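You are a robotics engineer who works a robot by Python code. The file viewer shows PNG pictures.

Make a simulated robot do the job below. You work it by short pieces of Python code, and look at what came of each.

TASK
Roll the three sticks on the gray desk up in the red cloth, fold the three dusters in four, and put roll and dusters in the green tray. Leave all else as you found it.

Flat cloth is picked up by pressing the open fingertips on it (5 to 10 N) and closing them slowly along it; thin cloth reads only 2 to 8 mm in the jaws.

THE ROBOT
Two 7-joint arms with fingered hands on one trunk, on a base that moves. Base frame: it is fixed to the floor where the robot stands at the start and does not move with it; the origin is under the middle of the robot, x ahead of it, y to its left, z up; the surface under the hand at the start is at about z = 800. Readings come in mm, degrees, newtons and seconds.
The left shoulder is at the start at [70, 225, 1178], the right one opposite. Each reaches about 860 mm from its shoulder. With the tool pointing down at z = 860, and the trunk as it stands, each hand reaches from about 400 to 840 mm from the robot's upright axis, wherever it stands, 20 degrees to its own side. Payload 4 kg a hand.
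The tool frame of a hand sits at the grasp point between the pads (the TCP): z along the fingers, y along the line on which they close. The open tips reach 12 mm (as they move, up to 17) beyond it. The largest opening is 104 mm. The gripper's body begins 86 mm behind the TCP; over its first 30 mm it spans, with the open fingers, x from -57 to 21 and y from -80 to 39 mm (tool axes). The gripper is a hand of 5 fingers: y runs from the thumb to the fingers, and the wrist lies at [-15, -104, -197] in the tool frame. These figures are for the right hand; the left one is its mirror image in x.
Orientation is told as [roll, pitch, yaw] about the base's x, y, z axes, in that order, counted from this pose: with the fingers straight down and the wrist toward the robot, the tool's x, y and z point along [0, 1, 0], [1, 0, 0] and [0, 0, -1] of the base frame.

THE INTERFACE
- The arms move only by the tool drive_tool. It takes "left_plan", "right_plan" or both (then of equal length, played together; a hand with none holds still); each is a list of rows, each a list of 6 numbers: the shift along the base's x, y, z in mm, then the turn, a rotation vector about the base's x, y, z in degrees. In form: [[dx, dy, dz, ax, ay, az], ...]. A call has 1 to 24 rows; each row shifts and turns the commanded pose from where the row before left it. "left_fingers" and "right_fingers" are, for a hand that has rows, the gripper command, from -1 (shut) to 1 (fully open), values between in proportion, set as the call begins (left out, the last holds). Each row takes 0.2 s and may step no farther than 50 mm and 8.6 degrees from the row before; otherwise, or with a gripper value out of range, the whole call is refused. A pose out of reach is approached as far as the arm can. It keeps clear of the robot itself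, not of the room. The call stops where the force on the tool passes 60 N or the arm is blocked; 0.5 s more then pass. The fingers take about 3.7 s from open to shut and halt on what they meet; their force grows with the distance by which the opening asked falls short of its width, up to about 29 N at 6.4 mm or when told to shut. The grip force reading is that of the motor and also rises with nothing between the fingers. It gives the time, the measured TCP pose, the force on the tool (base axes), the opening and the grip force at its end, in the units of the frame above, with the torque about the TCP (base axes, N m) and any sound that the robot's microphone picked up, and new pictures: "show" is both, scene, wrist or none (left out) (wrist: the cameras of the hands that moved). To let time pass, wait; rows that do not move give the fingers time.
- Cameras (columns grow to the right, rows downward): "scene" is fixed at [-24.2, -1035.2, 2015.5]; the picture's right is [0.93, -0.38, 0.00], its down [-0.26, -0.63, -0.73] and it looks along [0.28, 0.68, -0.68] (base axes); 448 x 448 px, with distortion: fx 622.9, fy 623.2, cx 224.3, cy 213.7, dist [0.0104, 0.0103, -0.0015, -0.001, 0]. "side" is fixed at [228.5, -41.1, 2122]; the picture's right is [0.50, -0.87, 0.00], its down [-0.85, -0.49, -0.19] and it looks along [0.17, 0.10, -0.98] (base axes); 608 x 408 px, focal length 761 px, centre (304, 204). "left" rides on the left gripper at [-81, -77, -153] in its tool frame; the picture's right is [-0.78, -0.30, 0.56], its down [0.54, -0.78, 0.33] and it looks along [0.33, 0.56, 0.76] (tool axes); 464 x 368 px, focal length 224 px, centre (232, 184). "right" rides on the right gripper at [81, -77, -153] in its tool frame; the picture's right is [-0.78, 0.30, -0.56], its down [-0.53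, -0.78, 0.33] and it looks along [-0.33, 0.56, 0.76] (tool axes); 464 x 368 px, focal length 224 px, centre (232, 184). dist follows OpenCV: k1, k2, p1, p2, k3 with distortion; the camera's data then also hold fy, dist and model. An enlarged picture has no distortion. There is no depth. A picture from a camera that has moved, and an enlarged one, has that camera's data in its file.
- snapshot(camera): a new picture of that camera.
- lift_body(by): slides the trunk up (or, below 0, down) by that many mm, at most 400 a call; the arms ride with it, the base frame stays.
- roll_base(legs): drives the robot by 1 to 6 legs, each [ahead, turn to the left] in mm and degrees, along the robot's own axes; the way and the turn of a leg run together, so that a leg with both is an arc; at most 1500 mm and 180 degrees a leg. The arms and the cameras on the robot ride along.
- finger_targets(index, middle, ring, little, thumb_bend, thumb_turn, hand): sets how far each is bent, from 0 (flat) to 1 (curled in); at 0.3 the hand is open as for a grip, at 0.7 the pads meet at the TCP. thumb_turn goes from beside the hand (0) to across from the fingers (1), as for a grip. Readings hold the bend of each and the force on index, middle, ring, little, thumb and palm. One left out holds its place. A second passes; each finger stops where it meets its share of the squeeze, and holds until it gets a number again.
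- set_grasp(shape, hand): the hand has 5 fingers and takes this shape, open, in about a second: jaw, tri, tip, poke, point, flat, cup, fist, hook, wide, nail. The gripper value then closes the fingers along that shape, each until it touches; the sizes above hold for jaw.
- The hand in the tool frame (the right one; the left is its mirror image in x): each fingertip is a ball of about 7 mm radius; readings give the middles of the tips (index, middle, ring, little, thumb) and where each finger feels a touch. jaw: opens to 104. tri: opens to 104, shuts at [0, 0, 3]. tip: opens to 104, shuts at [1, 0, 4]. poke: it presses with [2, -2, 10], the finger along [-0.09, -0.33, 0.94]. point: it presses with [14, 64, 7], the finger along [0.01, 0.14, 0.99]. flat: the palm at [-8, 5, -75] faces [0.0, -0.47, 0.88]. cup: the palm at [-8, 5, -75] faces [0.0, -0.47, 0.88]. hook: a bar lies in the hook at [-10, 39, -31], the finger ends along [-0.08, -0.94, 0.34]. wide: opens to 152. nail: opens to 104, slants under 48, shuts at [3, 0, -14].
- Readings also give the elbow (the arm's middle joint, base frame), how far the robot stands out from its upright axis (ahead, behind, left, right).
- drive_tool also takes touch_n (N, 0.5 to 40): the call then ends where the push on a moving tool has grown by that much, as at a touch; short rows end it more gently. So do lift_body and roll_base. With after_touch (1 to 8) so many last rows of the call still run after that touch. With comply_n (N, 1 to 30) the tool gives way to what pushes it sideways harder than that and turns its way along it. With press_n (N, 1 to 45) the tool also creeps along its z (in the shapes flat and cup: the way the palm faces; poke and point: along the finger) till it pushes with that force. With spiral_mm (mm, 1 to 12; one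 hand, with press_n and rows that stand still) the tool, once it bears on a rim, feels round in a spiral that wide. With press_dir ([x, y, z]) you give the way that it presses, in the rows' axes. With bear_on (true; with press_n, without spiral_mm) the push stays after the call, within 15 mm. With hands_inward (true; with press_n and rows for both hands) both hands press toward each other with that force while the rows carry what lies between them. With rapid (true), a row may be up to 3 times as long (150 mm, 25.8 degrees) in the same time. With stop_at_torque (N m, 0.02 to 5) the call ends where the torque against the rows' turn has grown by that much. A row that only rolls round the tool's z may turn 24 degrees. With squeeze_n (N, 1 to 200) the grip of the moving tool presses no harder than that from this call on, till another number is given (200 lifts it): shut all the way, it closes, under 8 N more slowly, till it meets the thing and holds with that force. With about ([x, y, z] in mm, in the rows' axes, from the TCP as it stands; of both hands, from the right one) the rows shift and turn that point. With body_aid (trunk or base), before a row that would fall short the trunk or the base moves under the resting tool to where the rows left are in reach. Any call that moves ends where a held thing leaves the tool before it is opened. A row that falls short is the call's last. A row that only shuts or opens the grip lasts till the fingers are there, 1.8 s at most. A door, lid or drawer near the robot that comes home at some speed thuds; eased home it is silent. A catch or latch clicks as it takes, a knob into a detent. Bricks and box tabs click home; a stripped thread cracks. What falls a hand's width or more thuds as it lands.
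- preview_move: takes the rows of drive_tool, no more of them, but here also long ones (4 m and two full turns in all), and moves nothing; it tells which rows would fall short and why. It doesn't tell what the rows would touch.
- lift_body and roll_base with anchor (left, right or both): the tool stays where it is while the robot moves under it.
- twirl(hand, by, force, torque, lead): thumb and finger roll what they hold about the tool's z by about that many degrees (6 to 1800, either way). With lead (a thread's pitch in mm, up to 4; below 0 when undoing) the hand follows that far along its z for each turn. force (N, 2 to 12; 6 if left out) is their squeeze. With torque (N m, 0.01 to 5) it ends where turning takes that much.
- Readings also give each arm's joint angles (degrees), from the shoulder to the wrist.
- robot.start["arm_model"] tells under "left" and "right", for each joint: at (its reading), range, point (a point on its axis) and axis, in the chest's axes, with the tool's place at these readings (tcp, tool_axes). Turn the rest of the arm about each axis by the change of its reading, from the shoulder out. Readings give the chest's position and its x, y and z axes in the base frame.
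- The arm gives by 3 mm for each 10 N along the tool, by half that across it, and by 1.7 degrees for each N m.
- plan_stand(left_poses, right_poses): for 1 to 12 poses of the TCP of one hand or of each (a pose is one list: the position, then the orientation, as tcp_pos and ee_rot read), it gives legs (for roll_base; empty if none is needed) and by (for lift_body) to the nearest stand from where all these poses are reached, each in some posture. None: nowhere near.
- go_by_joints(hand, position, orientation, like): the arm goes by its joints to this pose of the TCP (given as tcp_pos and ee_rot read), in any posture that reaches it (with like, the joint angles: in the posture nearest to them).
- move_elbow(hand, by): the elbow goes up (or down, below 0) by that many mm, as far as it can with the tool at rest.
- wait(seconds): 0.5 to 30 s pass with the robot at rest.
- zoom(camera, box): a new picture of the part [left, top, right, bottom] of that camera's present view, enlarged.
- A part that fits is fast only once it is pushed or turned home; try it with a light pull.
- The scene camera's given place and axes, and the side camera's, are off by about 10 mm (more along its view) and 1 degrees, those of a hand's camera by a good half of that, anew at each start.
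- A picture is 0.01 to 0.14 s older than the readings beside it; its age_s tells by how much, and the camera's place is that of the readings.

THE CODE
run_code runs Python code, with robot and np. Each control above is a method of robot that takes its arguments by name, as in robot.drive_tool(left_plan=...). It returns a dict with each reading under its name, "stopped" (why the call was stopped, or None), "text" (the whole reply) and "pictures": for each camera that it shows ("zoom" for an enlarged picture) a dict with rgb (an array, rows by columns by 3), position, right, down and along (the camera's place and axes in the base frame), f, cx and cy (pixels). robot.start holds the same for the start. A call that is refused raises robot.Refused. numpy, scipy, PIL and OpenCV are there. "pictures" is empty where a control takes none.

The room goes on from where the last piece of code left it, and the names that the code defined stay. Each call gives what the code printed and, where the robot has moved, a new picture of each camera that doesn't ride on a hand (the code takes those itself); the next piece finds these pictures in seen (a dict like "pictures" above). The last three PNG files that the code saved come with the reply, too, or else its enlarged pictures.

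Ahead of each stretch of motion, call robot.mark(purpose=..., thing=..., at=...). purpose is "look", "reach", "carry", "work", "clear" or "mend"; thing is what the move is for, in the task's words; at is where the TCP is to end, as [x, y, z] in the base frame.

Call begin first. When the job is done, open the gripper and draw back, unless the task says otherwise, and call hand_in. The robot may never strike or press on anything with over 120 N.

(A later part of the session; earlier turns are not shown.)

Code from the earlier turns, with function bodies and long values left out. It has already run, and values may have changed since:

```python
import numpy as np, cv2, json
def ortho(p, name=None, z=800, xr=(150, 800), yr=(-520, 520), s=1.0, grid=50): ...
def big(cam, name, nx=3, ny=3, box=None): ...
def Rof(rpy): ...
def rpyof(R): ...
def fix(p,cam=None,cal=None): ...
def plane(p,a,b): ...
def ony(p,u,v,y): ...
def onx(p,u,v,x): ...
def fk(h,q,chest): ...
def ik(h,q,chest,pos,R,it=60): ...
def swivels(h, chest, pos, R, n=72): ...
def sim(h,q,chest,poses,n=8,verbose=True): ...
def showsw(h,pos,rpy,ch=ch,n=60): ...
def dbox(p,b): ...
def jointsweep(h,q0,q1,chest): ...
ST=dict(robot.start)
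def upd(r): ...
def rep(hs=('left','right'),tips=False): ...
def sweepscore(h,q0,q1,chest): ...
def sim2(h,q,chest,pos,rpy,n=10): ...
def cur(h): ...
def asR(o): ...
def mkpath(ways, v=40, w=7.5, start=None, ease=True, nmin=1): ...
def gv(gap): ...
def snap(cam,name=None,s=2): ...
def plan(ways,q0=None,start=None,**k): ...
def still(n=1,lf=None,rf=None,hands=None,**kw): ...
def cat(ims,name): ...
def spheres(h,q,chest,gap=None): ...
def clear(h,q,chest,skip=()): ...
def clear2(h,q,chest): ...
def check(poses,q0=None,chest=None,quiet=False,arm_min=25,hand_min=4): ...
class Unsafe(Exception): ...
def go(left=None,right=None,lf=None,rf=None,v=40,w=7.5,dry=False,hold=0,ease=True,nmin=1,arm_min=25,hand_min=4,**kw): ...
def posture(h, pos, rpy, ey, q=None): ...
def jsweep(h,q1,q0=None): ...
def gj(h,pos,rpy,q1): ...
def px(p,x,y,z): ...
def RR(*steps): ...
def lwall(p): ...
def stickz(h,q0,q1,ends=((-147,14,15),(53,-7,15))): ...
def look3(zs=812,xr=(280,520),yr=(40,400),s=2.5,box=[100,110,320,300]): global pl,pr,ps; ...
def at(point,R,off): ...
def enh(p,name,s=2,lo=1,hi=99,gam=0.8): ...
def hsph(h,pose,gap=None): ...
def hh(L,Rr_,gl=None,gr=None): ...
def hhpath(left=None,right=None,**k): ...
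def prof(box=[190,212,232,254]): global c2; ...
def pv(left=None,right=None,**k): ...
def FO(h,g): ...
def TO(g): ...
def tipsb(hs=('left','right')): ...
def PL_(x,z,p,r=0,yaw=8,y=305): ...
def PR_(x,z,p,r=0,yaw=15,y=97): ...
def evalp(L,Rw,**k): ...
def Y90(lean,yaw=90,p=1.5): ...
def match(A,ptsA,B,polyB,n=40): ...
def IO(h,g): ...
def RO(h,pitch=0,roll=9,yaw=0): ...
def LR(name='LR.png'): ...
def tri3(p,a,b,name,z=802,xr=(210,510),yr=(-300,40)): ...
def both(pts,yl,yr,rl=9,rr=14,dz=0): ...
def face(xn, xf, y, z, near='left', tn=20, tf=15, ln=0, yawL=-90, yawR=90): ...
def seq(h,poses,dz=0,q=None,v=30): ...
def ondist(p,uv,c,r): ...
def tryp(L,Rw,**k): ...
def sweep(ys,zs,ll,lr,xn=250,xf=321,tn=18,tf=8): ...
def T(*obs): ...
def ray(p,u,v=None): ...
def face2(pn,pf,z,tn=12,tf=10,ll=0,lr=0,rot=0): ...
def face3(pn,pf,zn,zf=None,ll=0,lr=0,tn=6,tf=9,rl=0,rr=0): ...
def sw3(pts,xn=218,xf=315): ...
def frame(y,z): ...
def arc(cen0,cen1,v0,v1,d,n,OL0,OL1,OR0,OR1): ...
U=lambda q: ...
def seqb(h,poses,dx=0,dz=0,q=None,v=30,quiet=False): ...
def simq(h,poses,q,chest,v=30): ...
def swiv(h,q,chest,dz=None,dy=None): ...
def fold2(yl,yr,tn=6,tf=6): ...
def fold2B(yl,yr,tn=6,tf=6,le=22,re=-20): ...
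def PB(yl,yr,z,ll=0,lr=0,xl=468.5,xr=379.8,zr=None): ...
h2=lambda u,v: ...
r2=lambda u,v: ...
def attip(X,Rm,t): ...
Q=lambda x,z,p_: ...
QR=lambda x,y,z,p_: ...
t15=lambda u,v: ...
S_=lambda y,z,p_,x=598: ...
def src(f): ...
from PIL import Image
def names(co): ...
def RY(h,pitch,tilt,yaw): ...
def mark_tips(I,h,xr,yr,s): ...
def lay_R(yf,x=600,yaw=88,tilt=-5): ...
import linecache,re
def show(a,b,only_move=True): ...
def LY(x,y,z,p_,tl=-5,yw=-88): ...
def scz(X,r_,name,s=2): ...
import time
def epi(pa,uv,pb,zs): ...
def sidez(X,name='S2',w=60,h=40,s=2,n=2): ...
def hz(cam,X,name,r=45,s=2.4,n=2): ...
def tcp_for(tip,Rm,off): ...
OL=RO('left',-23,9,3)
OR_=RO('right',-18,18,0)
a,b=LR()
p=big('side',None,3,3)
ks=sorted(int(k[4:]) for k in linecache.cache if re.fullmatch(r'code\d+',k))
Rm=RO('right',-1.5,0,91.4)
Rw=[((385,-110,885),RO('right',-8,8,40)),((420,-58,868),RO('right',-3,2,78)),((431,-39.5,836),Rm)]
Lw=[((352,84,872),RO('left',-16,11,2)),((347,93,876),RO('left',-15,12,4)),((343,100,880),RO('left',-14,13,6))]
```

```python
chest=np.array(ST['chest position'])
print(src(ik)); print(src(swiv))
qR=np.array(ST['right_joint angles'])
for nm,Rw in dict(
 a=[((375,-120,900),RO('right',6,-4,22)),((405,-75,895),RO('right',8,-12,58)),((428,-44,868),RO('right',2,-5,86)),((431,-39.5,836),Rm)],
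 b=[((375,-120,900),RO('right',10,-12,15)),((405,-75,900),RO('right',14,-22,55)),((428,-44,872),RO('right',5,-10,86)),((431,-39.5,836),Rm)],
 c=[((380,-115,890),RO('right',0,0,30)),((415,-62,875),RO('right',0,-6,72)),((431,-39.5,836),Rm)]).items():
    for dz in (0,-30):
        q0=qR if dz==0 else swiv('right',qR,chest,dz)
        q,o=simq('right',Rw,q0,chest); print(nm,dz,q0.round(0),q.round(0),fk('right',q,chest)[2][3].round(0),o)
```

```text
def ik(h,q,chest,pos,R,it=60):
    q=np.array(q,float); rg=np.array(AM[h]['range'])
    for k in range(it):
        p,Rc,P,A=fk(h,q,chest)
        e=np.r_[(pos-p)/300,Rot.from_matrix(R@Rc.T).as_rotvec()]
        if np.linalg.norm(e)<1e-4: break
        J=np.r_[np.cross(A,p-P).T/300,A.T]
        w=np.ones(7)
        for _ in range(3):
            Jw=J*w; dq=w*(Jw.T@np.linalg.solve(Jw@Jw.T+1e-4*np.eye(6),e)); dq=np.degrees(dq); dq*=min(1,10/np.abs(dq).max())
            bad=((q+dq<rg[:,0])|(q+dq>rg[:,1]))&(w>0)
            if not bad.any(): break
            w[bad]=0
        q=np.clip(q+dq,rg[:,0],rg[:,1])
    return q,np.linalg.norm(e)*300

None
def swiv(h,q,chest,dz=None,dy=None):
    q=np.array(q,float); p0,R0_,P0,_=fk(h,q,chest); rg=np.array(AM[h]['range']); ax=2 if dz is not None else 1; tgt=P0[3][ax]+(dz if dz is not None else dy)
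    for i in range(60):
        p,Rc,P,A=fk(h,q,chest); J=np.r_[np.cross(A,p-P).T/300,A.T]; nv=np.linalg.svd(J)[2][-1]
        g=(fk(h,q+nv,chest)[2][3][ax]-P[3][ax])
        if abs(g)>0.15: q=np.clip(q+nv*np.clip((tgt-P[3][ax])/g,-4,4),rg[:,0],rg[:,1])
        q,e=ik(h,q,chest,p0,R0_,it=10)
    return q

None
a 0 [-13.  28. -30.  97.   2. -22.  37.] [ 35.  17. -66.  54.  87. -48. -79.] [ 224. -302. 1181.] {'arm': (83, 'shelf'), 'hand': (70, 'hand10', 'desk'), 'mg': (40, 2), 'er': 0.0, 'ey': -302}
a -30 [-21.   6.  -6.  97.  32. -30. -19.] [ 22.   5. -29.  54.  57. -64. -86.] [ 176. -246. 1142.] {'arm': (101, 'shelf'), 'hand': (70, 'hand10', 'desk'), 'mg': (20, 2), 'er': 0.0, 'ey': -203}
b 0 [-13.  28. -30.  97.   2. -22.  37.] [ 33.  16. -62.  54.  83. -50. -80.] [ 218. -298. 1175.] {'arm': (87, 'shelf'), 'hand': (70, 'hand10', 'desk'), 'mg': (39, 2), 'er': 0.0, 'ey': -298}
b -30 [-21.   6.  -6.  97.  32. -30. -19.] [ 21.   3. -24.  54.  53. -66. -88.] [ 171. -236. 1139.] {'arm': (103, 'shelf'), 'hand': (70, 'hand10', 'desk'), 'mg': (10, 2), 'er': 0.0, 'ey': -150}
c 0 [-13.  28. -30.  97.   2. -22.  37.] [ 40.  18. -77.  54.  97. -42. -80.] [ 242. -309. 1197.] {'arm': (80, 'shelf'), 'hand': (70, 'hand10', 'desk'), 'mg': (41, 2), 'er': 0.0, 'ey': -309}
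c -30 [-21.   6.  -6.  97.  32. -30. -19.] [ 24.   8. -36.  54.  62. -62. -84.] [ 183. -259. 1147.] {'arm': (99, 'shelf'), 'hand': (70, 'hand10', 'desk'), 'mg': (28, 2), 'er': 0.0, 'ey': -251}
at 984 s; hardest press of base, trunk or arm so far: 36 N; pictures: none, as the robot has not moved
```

```python
Rw=[((378,-117,888),RO('right',2,-2,27)),((412,-66,878),RO('right',2,-7,70)),((431,-39.5,836),Rm)]
pL=cur('left'); Lw=[pL]*3
o=evalp(Lw,Rw,v=22); print(o)
assert o['hh'][0]>20
robot.mark(purpose='reach',thing='blue duster (its middle, for the second fold)',at=[431,-39,815])
r=go(None,Rw,rf=gv(48),v=22,w=7)
rep(); tipsb(('right',))
a,b=LR(); p=big('side',None,3,3)
ims=[]
for k in (p,a,b):
    I=ortho(fix(k),None,z=805,xr=(320,560),yr=(-220,140),s=2,grid=25); I=Image.fromarray(np.asarray(I)); mark_tips(I,'right',(320,560),(-220,140),2); ims.append(np.asarray(I))
Image.fromarray(np.hstack(ims)).resize((1800,400)).save('t3.png')
```

```text
{'left': (52, 89, 322, 43, np.float64(0.0)), 'right': (82, 70, -307, 41, np.float64(0.0)), 'hh': (51, 15, 15)}
t 987.2 stopped None chest [-36.3, 0.1, 1439.9]
left [357.7, 75.0, 868.2] [-9.8, -17.3, -0.2] F [0.0, -0.2, -1.5] gap 21.0 grip 0.1 ff [0.0, 0.0, 0.1, 0.0, 0.0, 0.0] 
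   q [-11.1, 19.5, -42.2, 94.8, -45.2, -35.3, 78.6] elbow [-12.0, 322.0, 1127.0] clear 52 ('fore0.0', 'lwall')
right [431.9, -37.9, 836.4] [0.1, -1.8, 91.6] F [-0.8, -0.2, 1.1] gap 47.9 grip 0.1 ff [0.0, 0.0, 0.1, 0.0, 0.1, 0.1] 
   q [37.2, 17.1, -71.0, 53.7, 91.7, -45.5, -80.1] elbow [233.0, -304.0, 1188.0] clear 83 ('fore0.8', 'shelf')
right [[422.1, -6.7, 833.2], [440.0, -5.5, 833.1], [457.2, -46.0, 892.7], [469.5, -46.7, 897.6], [432.6, -70.4, 832.6]]
at 987 s; hardest press of base, trunk or arm so far: 36 N; pictures: scene, side, LR.png, t3.png
```

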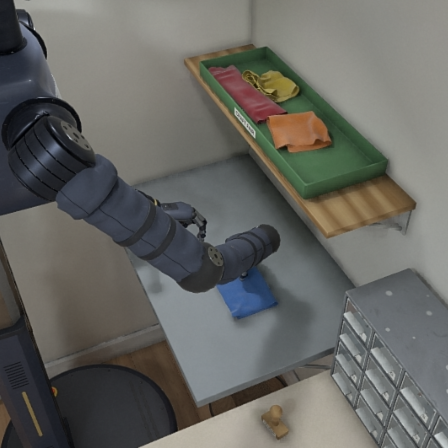

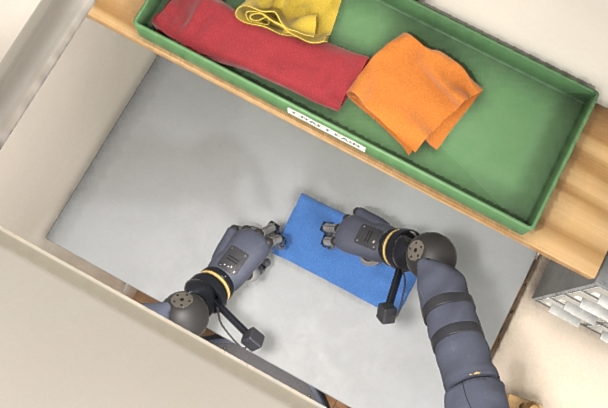

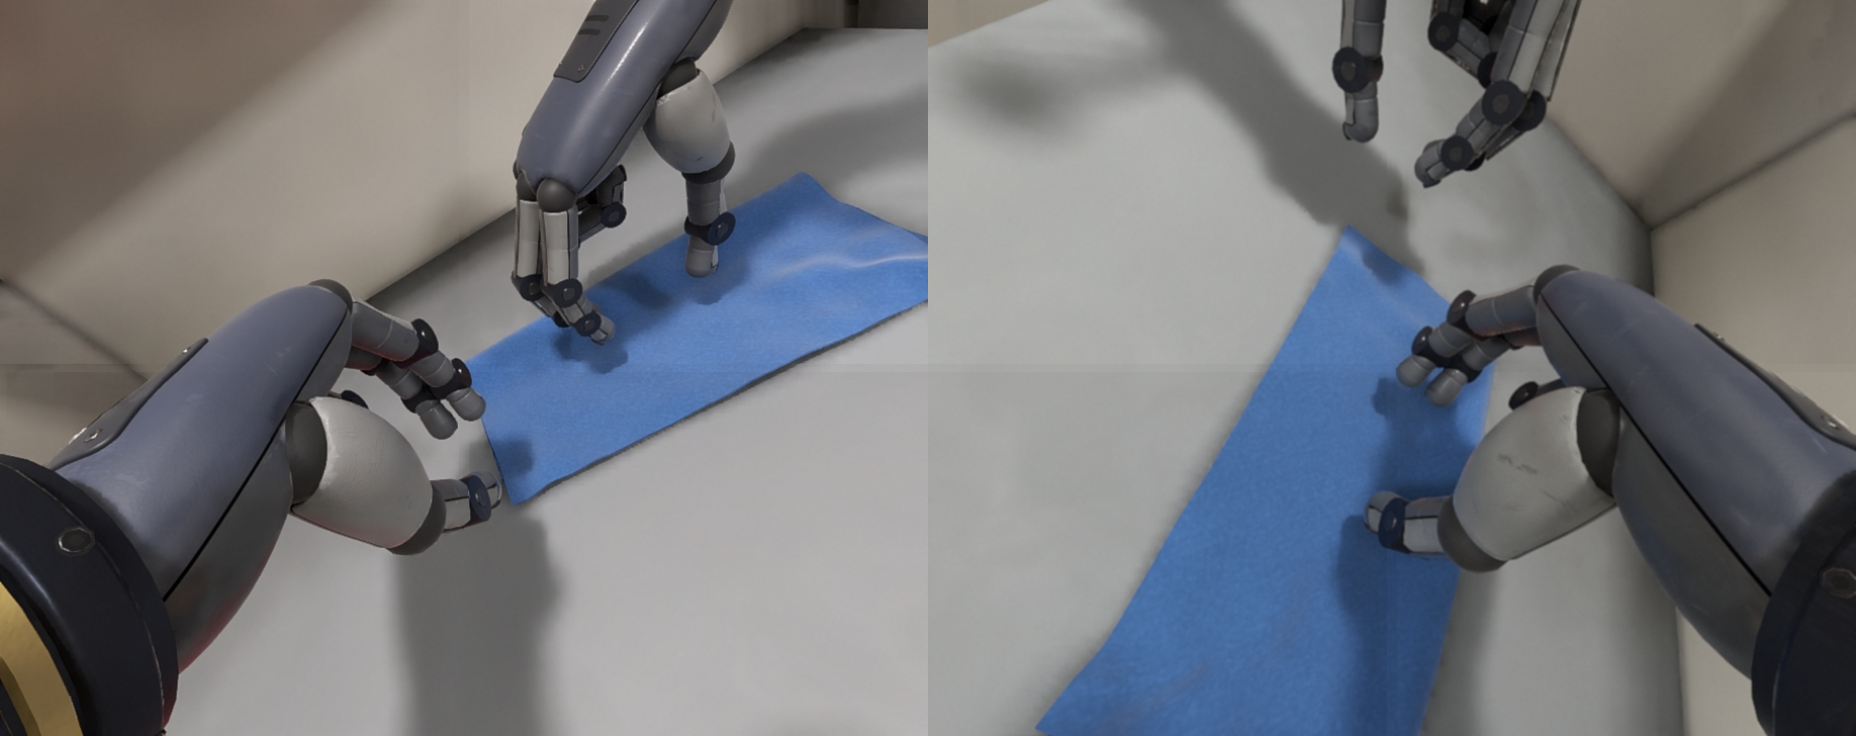

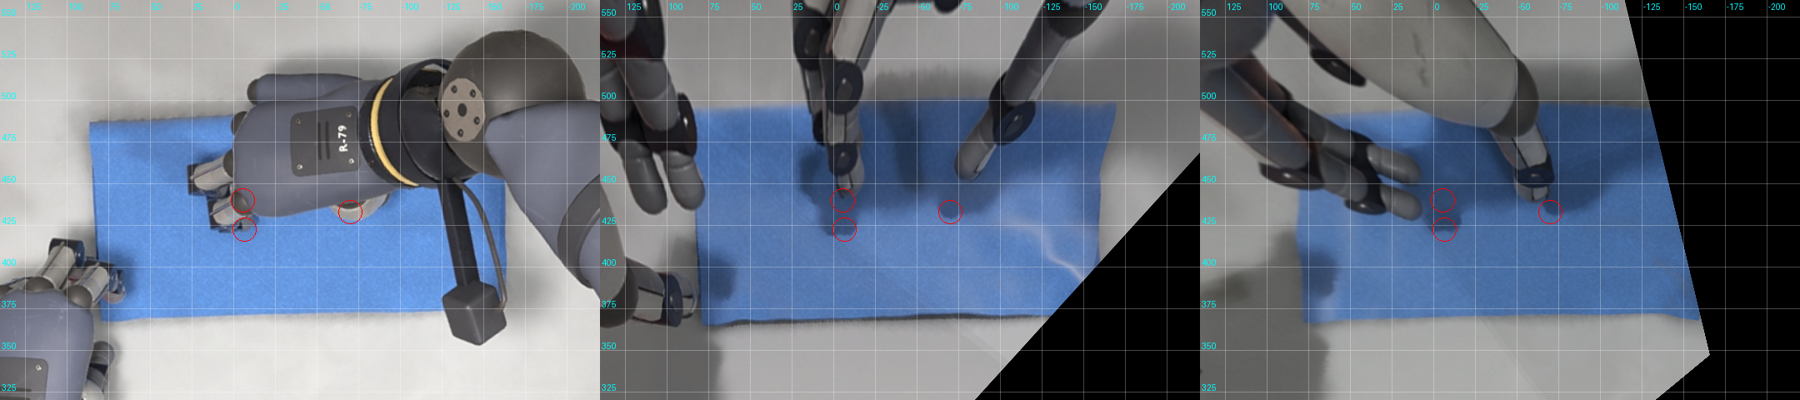

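```python
Rm=RO('right',-1.3,0,91.4)
go(right=[([434,-39.7,816],Rm)],v=9,hand_min=-10)
r=upd(robot.drive_tool(right_plan=[[0,0,-1.5,0,0,0]]*2+[[0]*6]*4,press_n=9,press_dir=[0,0,-1]))
rep(('right',)); tipsb(('right',))
r=still(12,rf=-1,squeeze_n=18,press_n=9,press_dir=[0,0,-1])
rep(('right',)); tipsb(('right',))
za=hz('left',(410,-40,815),'za',r=60,s=2.5,n=2)
zb=hz('right',(410,-40,815),'zb',r=70,s=2.5,n=2)
```

```text
t 989.8 stopped None chest [-37.4, 0.0, 1439.9]
right [434.1, -39.8, 813.2] [0.3, -0.9, 91.4] F [-0.7, -0.7, 10.1] gap 48.8 grip 0.1 ff [0.0, 0.1, 0.1, 0.1, 0.0, 0.0] 
   q [36.7, 12.9, -69.4, 44.7, 93.2, -45.7, -86.2] elbow [234.0, -281.0, 1183.0] clear 95 ('fore0.8', 'shelf')
right [[424.4, -8.7, 809.5], [442.3, -7.5, 809.4], [459.6, -47.1, 869.6], [471.8, -47.7, 874.4], [434.6, -73.3, 809.7]]
{'left_mean force': [0.16, -0.27, -1.62], 'right_mean force': [1.41, -0.73, 8.68], 'hardest press of base, trunk or arm so far': '36 N', 'stops so far': 2}
t 994.8 stopped None chest [-36.9, -0.1, 1439.9]
right [435.9, -40.6, 812.7] [0.1, -1.2, 91.4] F [1.3, -1.0, 10.5] gap 0.4 grip 17.9 ff [0.0, 0.0, 0.0, 0.0, 0.1, 0.0] 
   q [36.6, 12.8, -68.9, 44.2, 93.5, -45.8, -87.3] elbow [234.0, -280.0, 1183.0] clear 95 ('fore0.8', 'shelf')
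right [[428.8, -43.3, 810.8], [446.5, -44.2, 811.0], [460.9, -45.5, 879.0], [473.2, -46.5, 883.5], [436.2, -57.5, 810.3]]
at 995 s; hardest press of base, trunk or arm so far: 36 N; pictures: scene, side, za_e.png, zb_e.png
```

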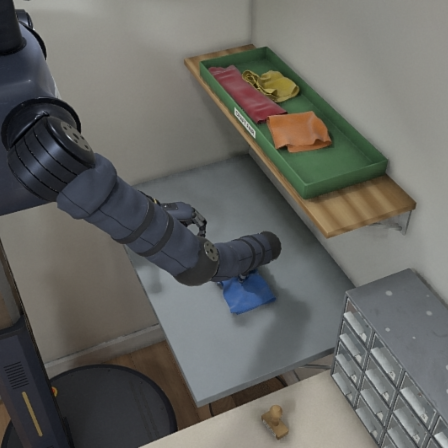

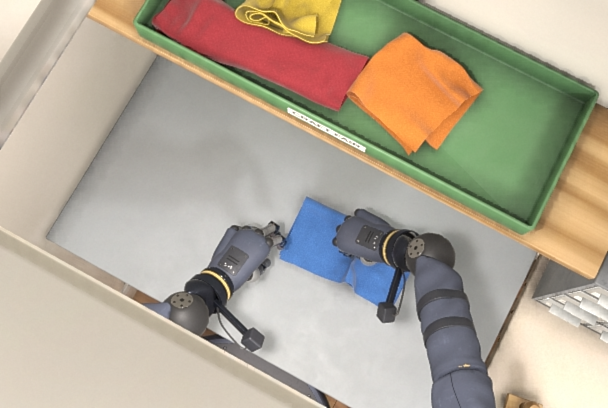

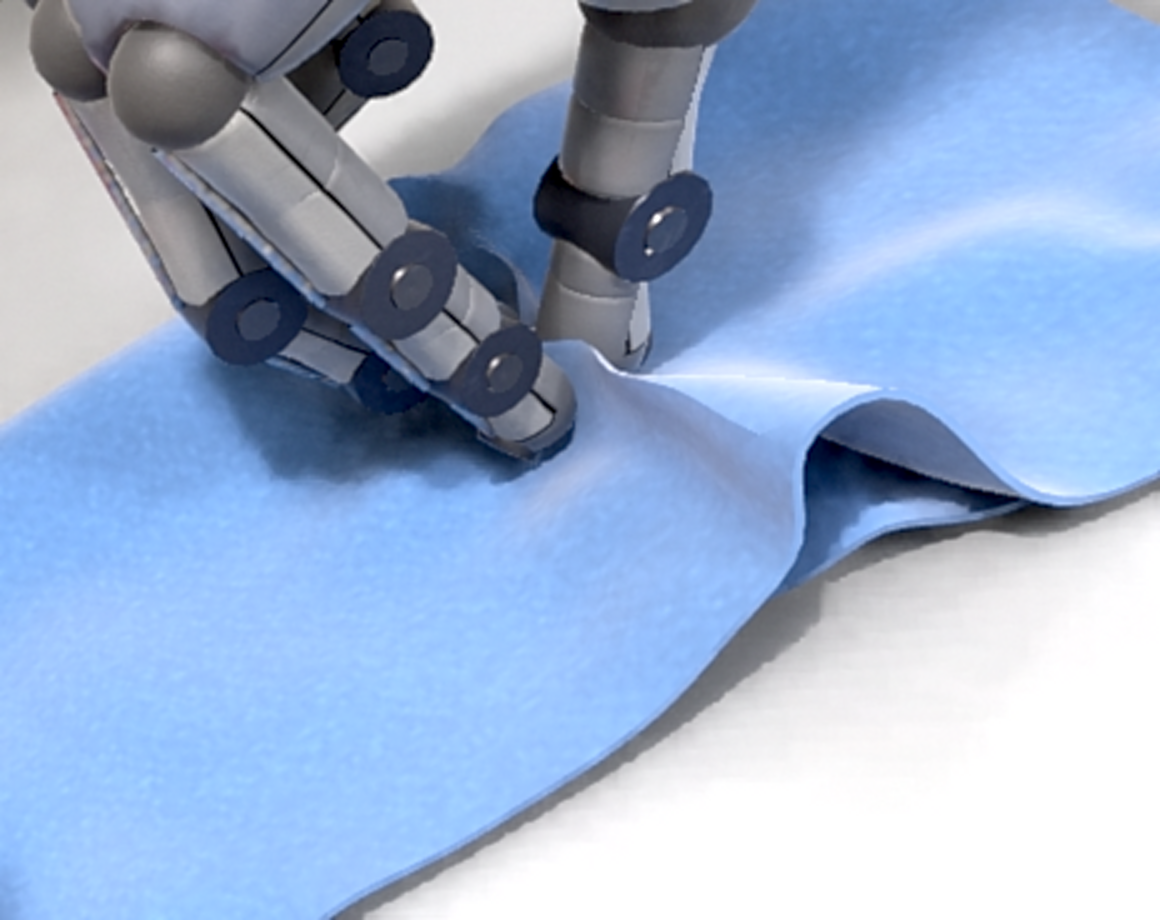

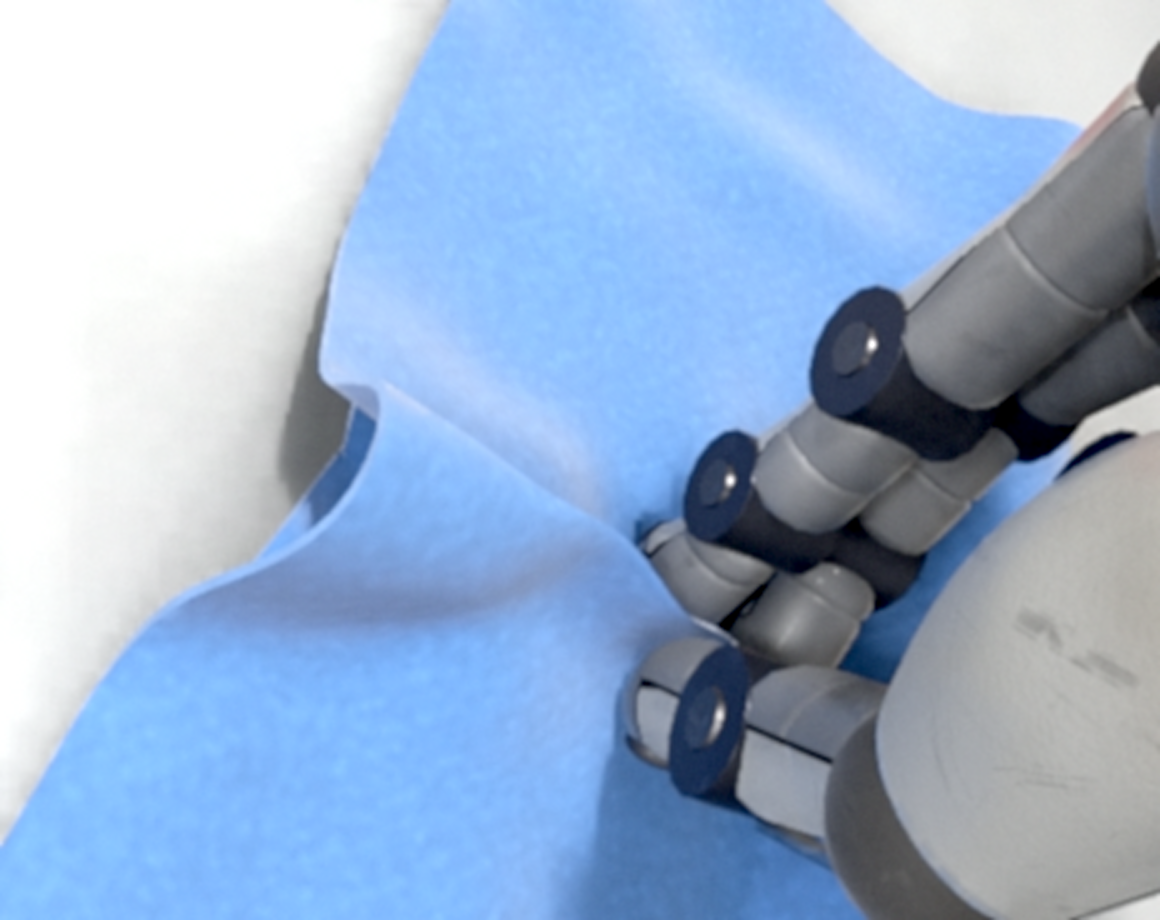

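```python
p=big('side',None,3,3); a,b=LR(); tri3(p,a,b,'t3a.png',z=805,xr=(320,560),yr=(-220,140))
robot.mark(purpose='work',thing='blue duster (second fold)',at=[436,-41,840])
pa,Ra=cur('right')
go(right=[(pa+[0,0,26],Ra)],v=7,hand_min=-10)
rep(('right',)); tipsb(('right',))
za=hz('left',(410,-40,820),'za',r=60,s=2.5,n=2)
zb=hz('right',(410,-40,820),'zb',r=70,s=2.5,n=2)
```

```text
t 996.1 stopped None chest [-36.4, -0.1, 1439.9]
right [433.2, -40.6, 834.9] [0.3, -1.2, 91.4] F [0.0, -1.6, 1.5] gap 0.0 grip 18.3 ff [0.1, 0.0, 0.1, 0.0, 0.0, 0.1] 
   q [37.0, 16.7, -70.1, 52.9, 90.6, -46.2, -80.0] elbow [232.0, -302.0, 1187.0] clear 82 ('fore0.8', 'shelf')
right [[425.9, -42.5, 832.4], [443.8, -44.2, 833.2], [458.5, -45.5, 901.1], [470.7, -46.5, 905.6], [433.4, -56.5, 832.7]]
at 998 s; hardest press of base, trunk or arm so far: 36 N; pictures: scene, side, t3a.png, za_e.png, zb_e.png
```

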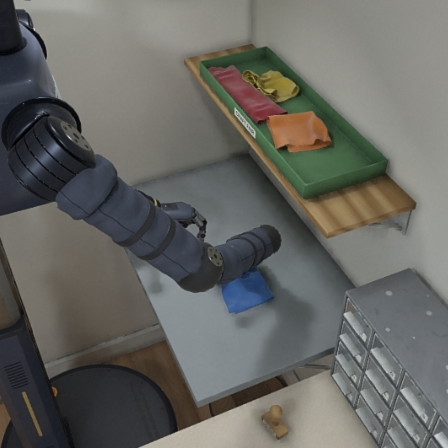

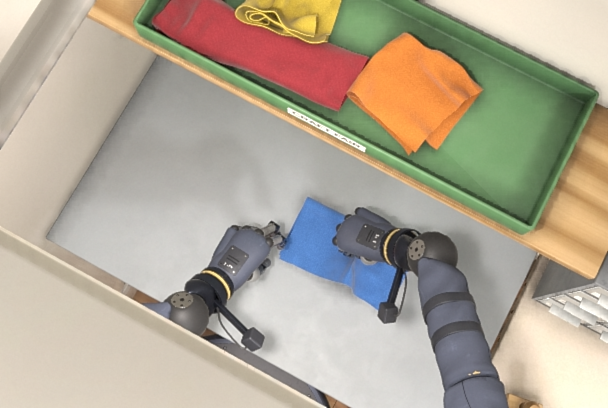

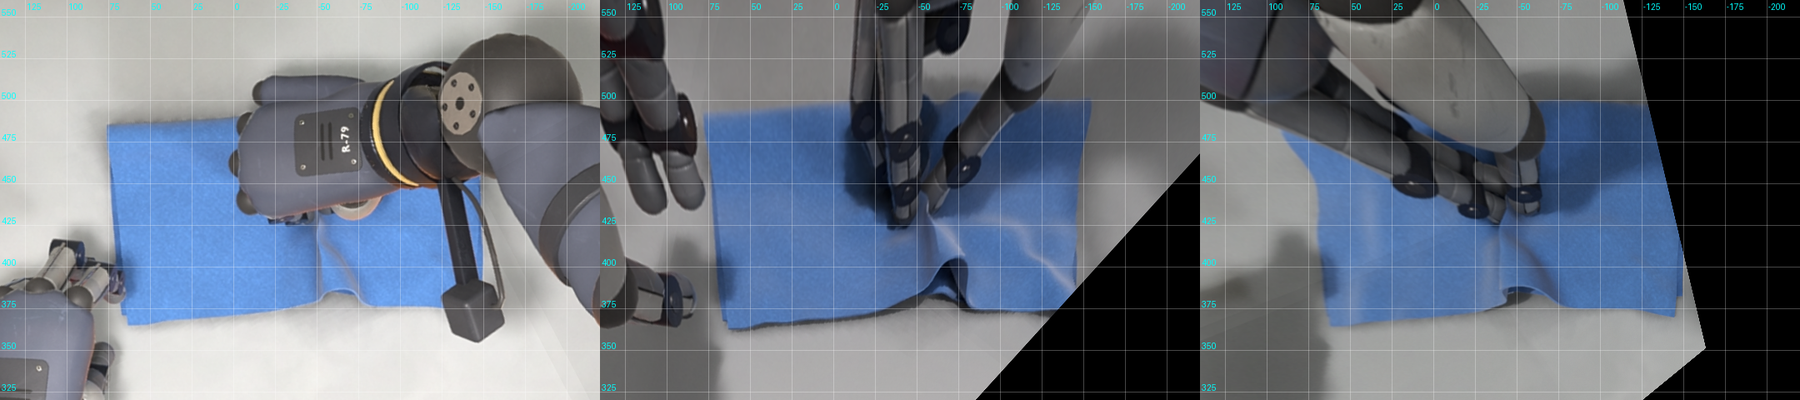

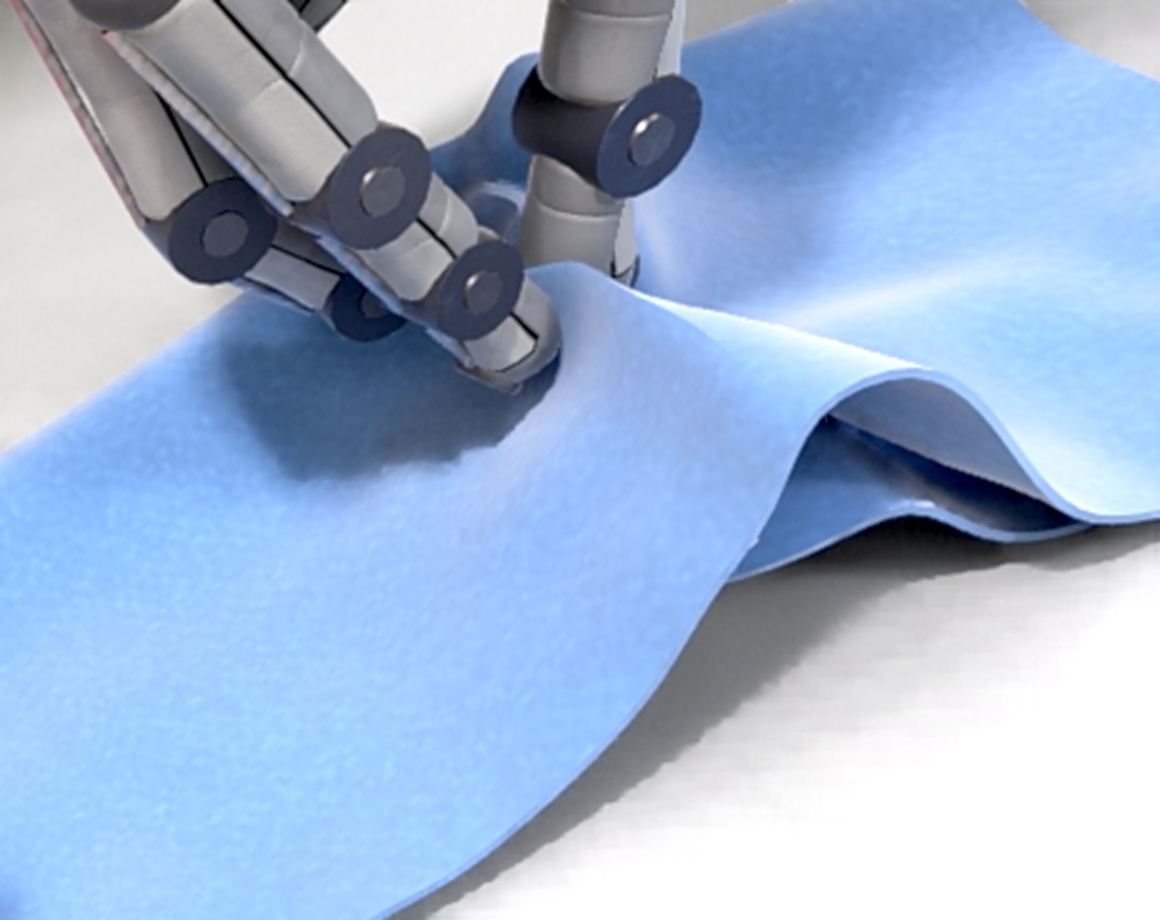

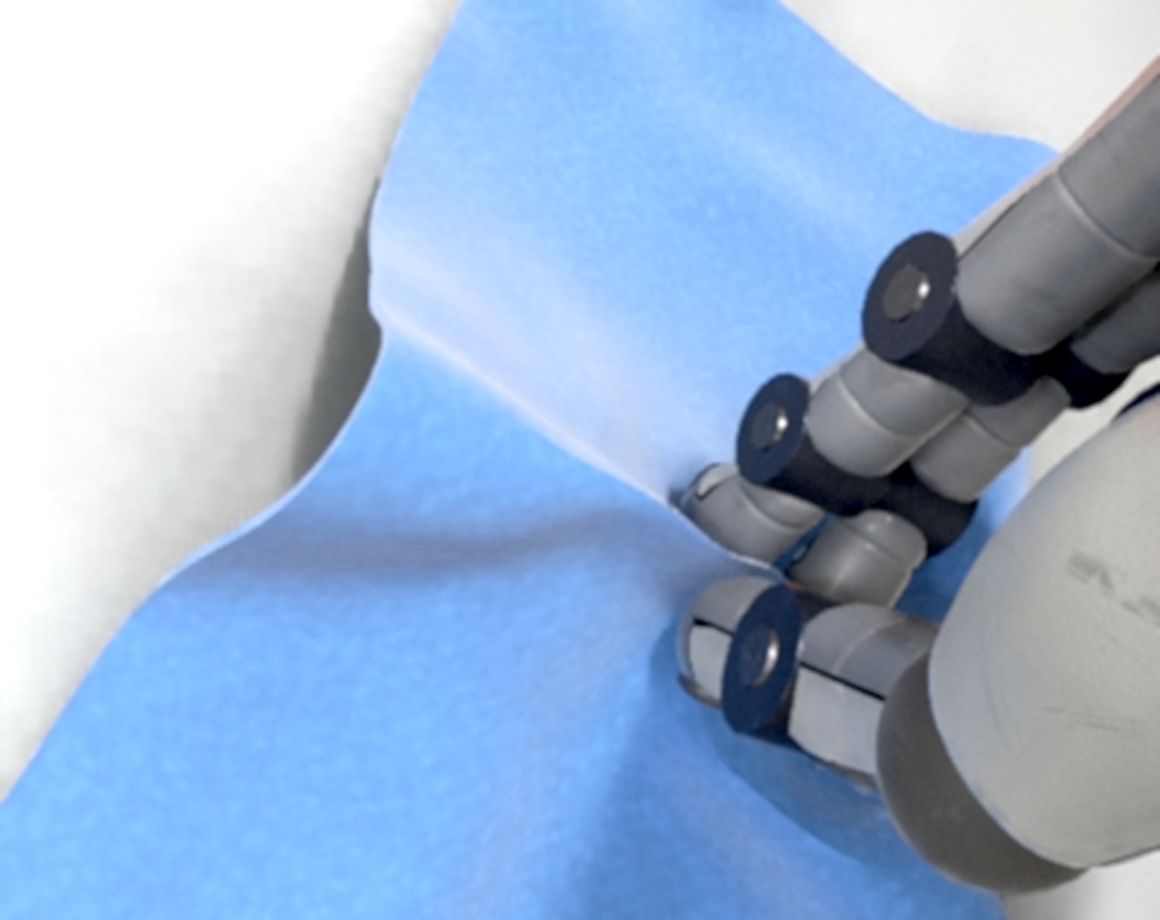

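```python
pa,Ra=cur('right')
robot.mark(purpose='work',thing='blue duster (second fold)',at=[428,-46,872])
go(right=[(pa+[-4,-4,36],Ra)],v=8,hand_min=-10)
rep(('right',))
za=hz('left',(405,-45,845),'za',r=75,s=2.5,n=2)
zb=hz('right',(410,-45,840),'zb',r=80,s=2.5,n=2)
C=scz((425,-50,840),30,'C',s=2)
```

```text
t 999.4 stopped None chest [-36.2, 0.0, 1439.9]
right [429.4, -44.1, 871.0] [0.3, -1.2, 91.5] F [0.5, 0.2, 0.4] gap 0.0 grip 18.1 ff [0.1, 0.1, 0.1, 0.1, 0.0, 0.0] 
   q [38.2, 22.2, -71.1, 64.4, 87.1, -47.3, -70.8] elbow [232.0, -332.0, 1198.0] clear 64 ('fore0.8', 'shelf')
C (448, 448, 3) 4647.8 143.8 -203.7
at 1001 s; hardest press of base, trunk or arm so far: 36 N; pictures: scene, side, zb_e.png, C.png, C_e.png
```

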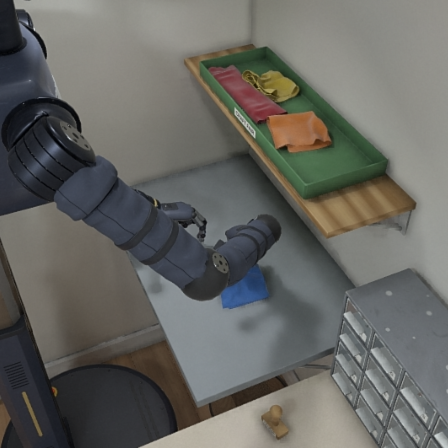

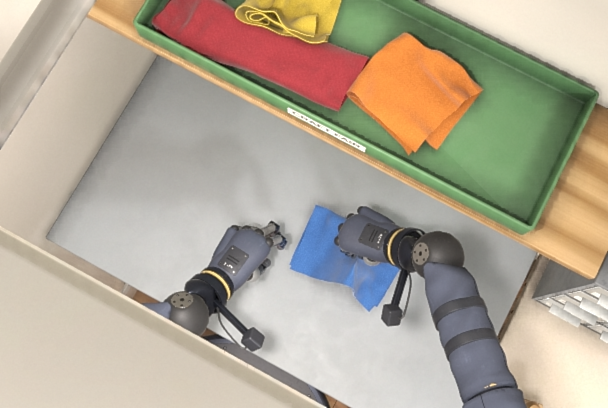

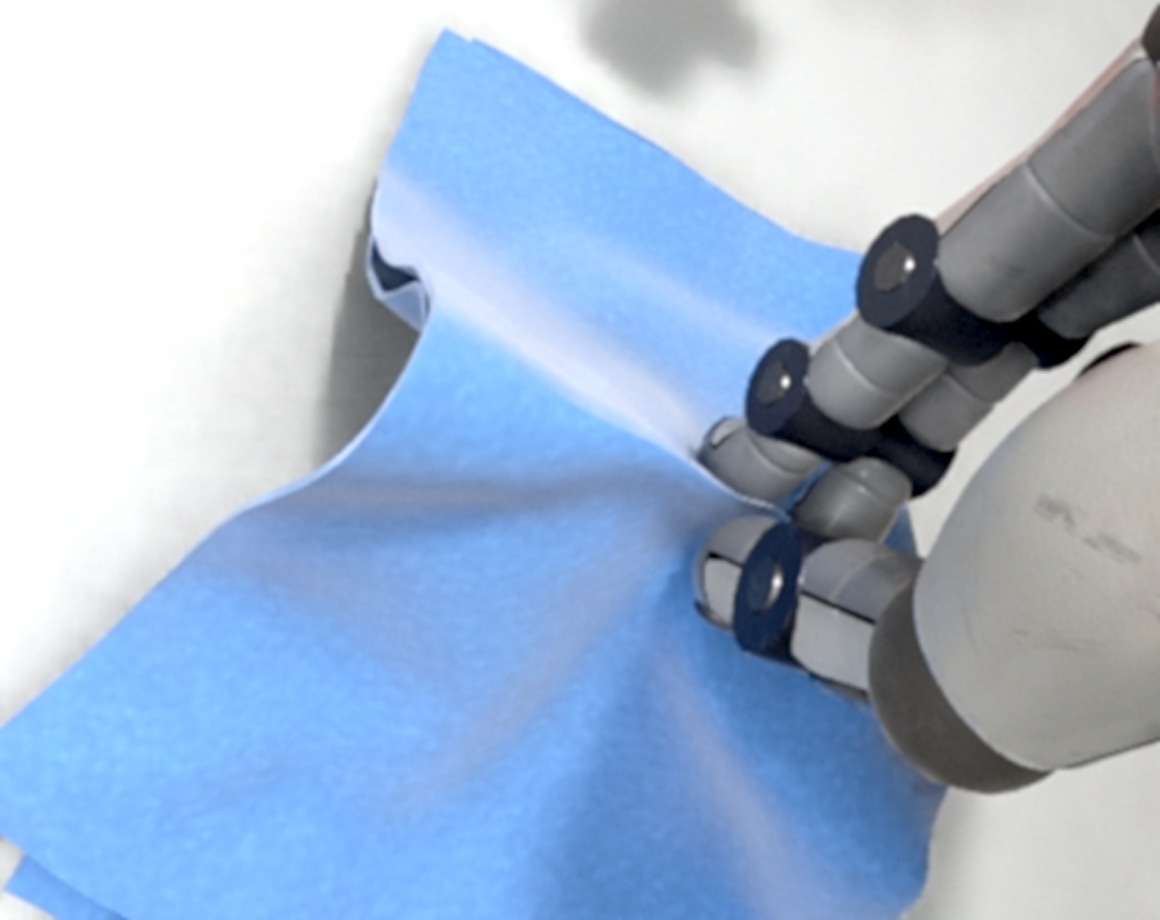

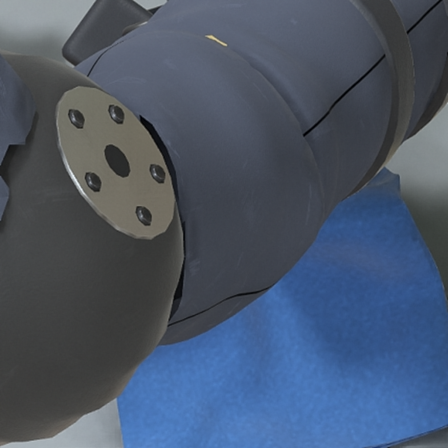

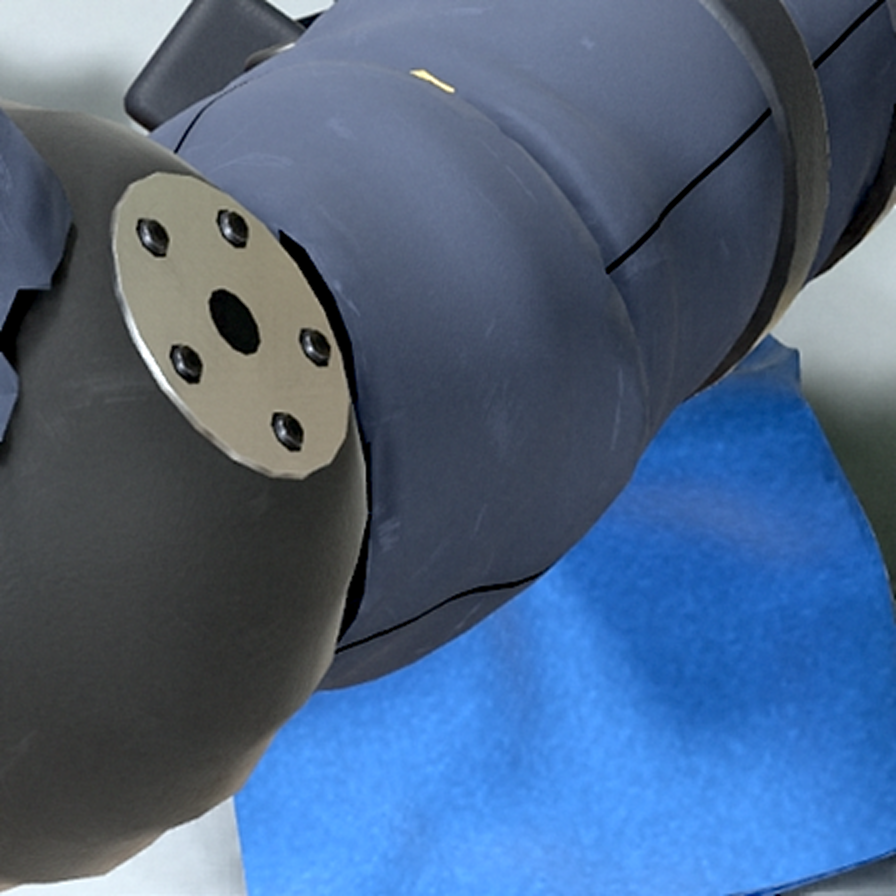

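View za_e.png

```text
The path za_e.png is not an absolute path, it should start with `/`. Maybe you meant /za_e.png?
```

```python
za=hz('left',(405,-45,845),'za',r=75,s=2.5,n=2)
```

```text
at 1001 s; hardest press of base, trunk or arm so far: 36 N; pictures: za_e.png
```

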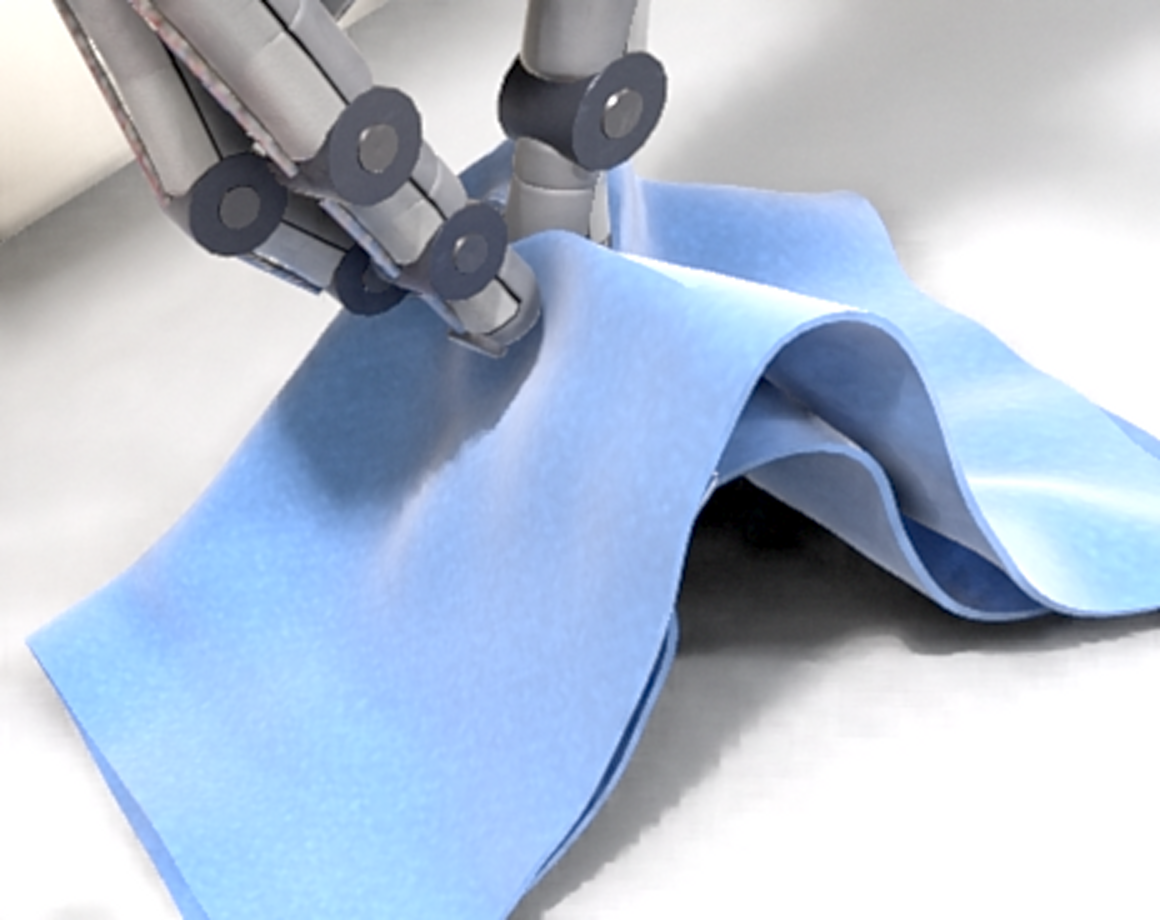

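```python
Rm=cur('right')[1]
robot.mark(purpose='work',thing='blue duster (second fold)',at=[400,-62,950])
go(right=[([420,-48,905],Rm),([400,-58,950],Rm)],v=9,hand_min=-10)
rep(('right',))
time.sleep(1.2)
a,b=LR()
za=hz('left',(395,-62,890),'za',r=100,s=2.5,n=1)
C=scz((400,-62,890),35,'C',s=2)
Image.open('za_e.png').save('za_e_.png'); Image.open('LR.png').save('LR_.png')
```

```text
t 1003.4 stopped None chest [-36.3, -0.1, 1439.5]
right [400.1, -58.9, 949.9] [0.2, -1.2, 91.4] F [0.1, 0.8, 1.0] gap 0.0 grip 17.9 ff [0.0, 0.0, 0.0, 0.0, 0.0, 0.0] 
   q [40.9, 34.1, -72.6, 88.0, 81.5, -49.7, -53.6] elbow [224.0, -394.0, 1229.0] clear 25 ('hand14', 'shelf')
C (448, 448, 3) 3983.0 200.2 -97.9
at 1013 s; hardest press of base, trunk or arm so far: 36 N; pictures: scene, side, C_e.png, za_e_.png, LR_.png
```

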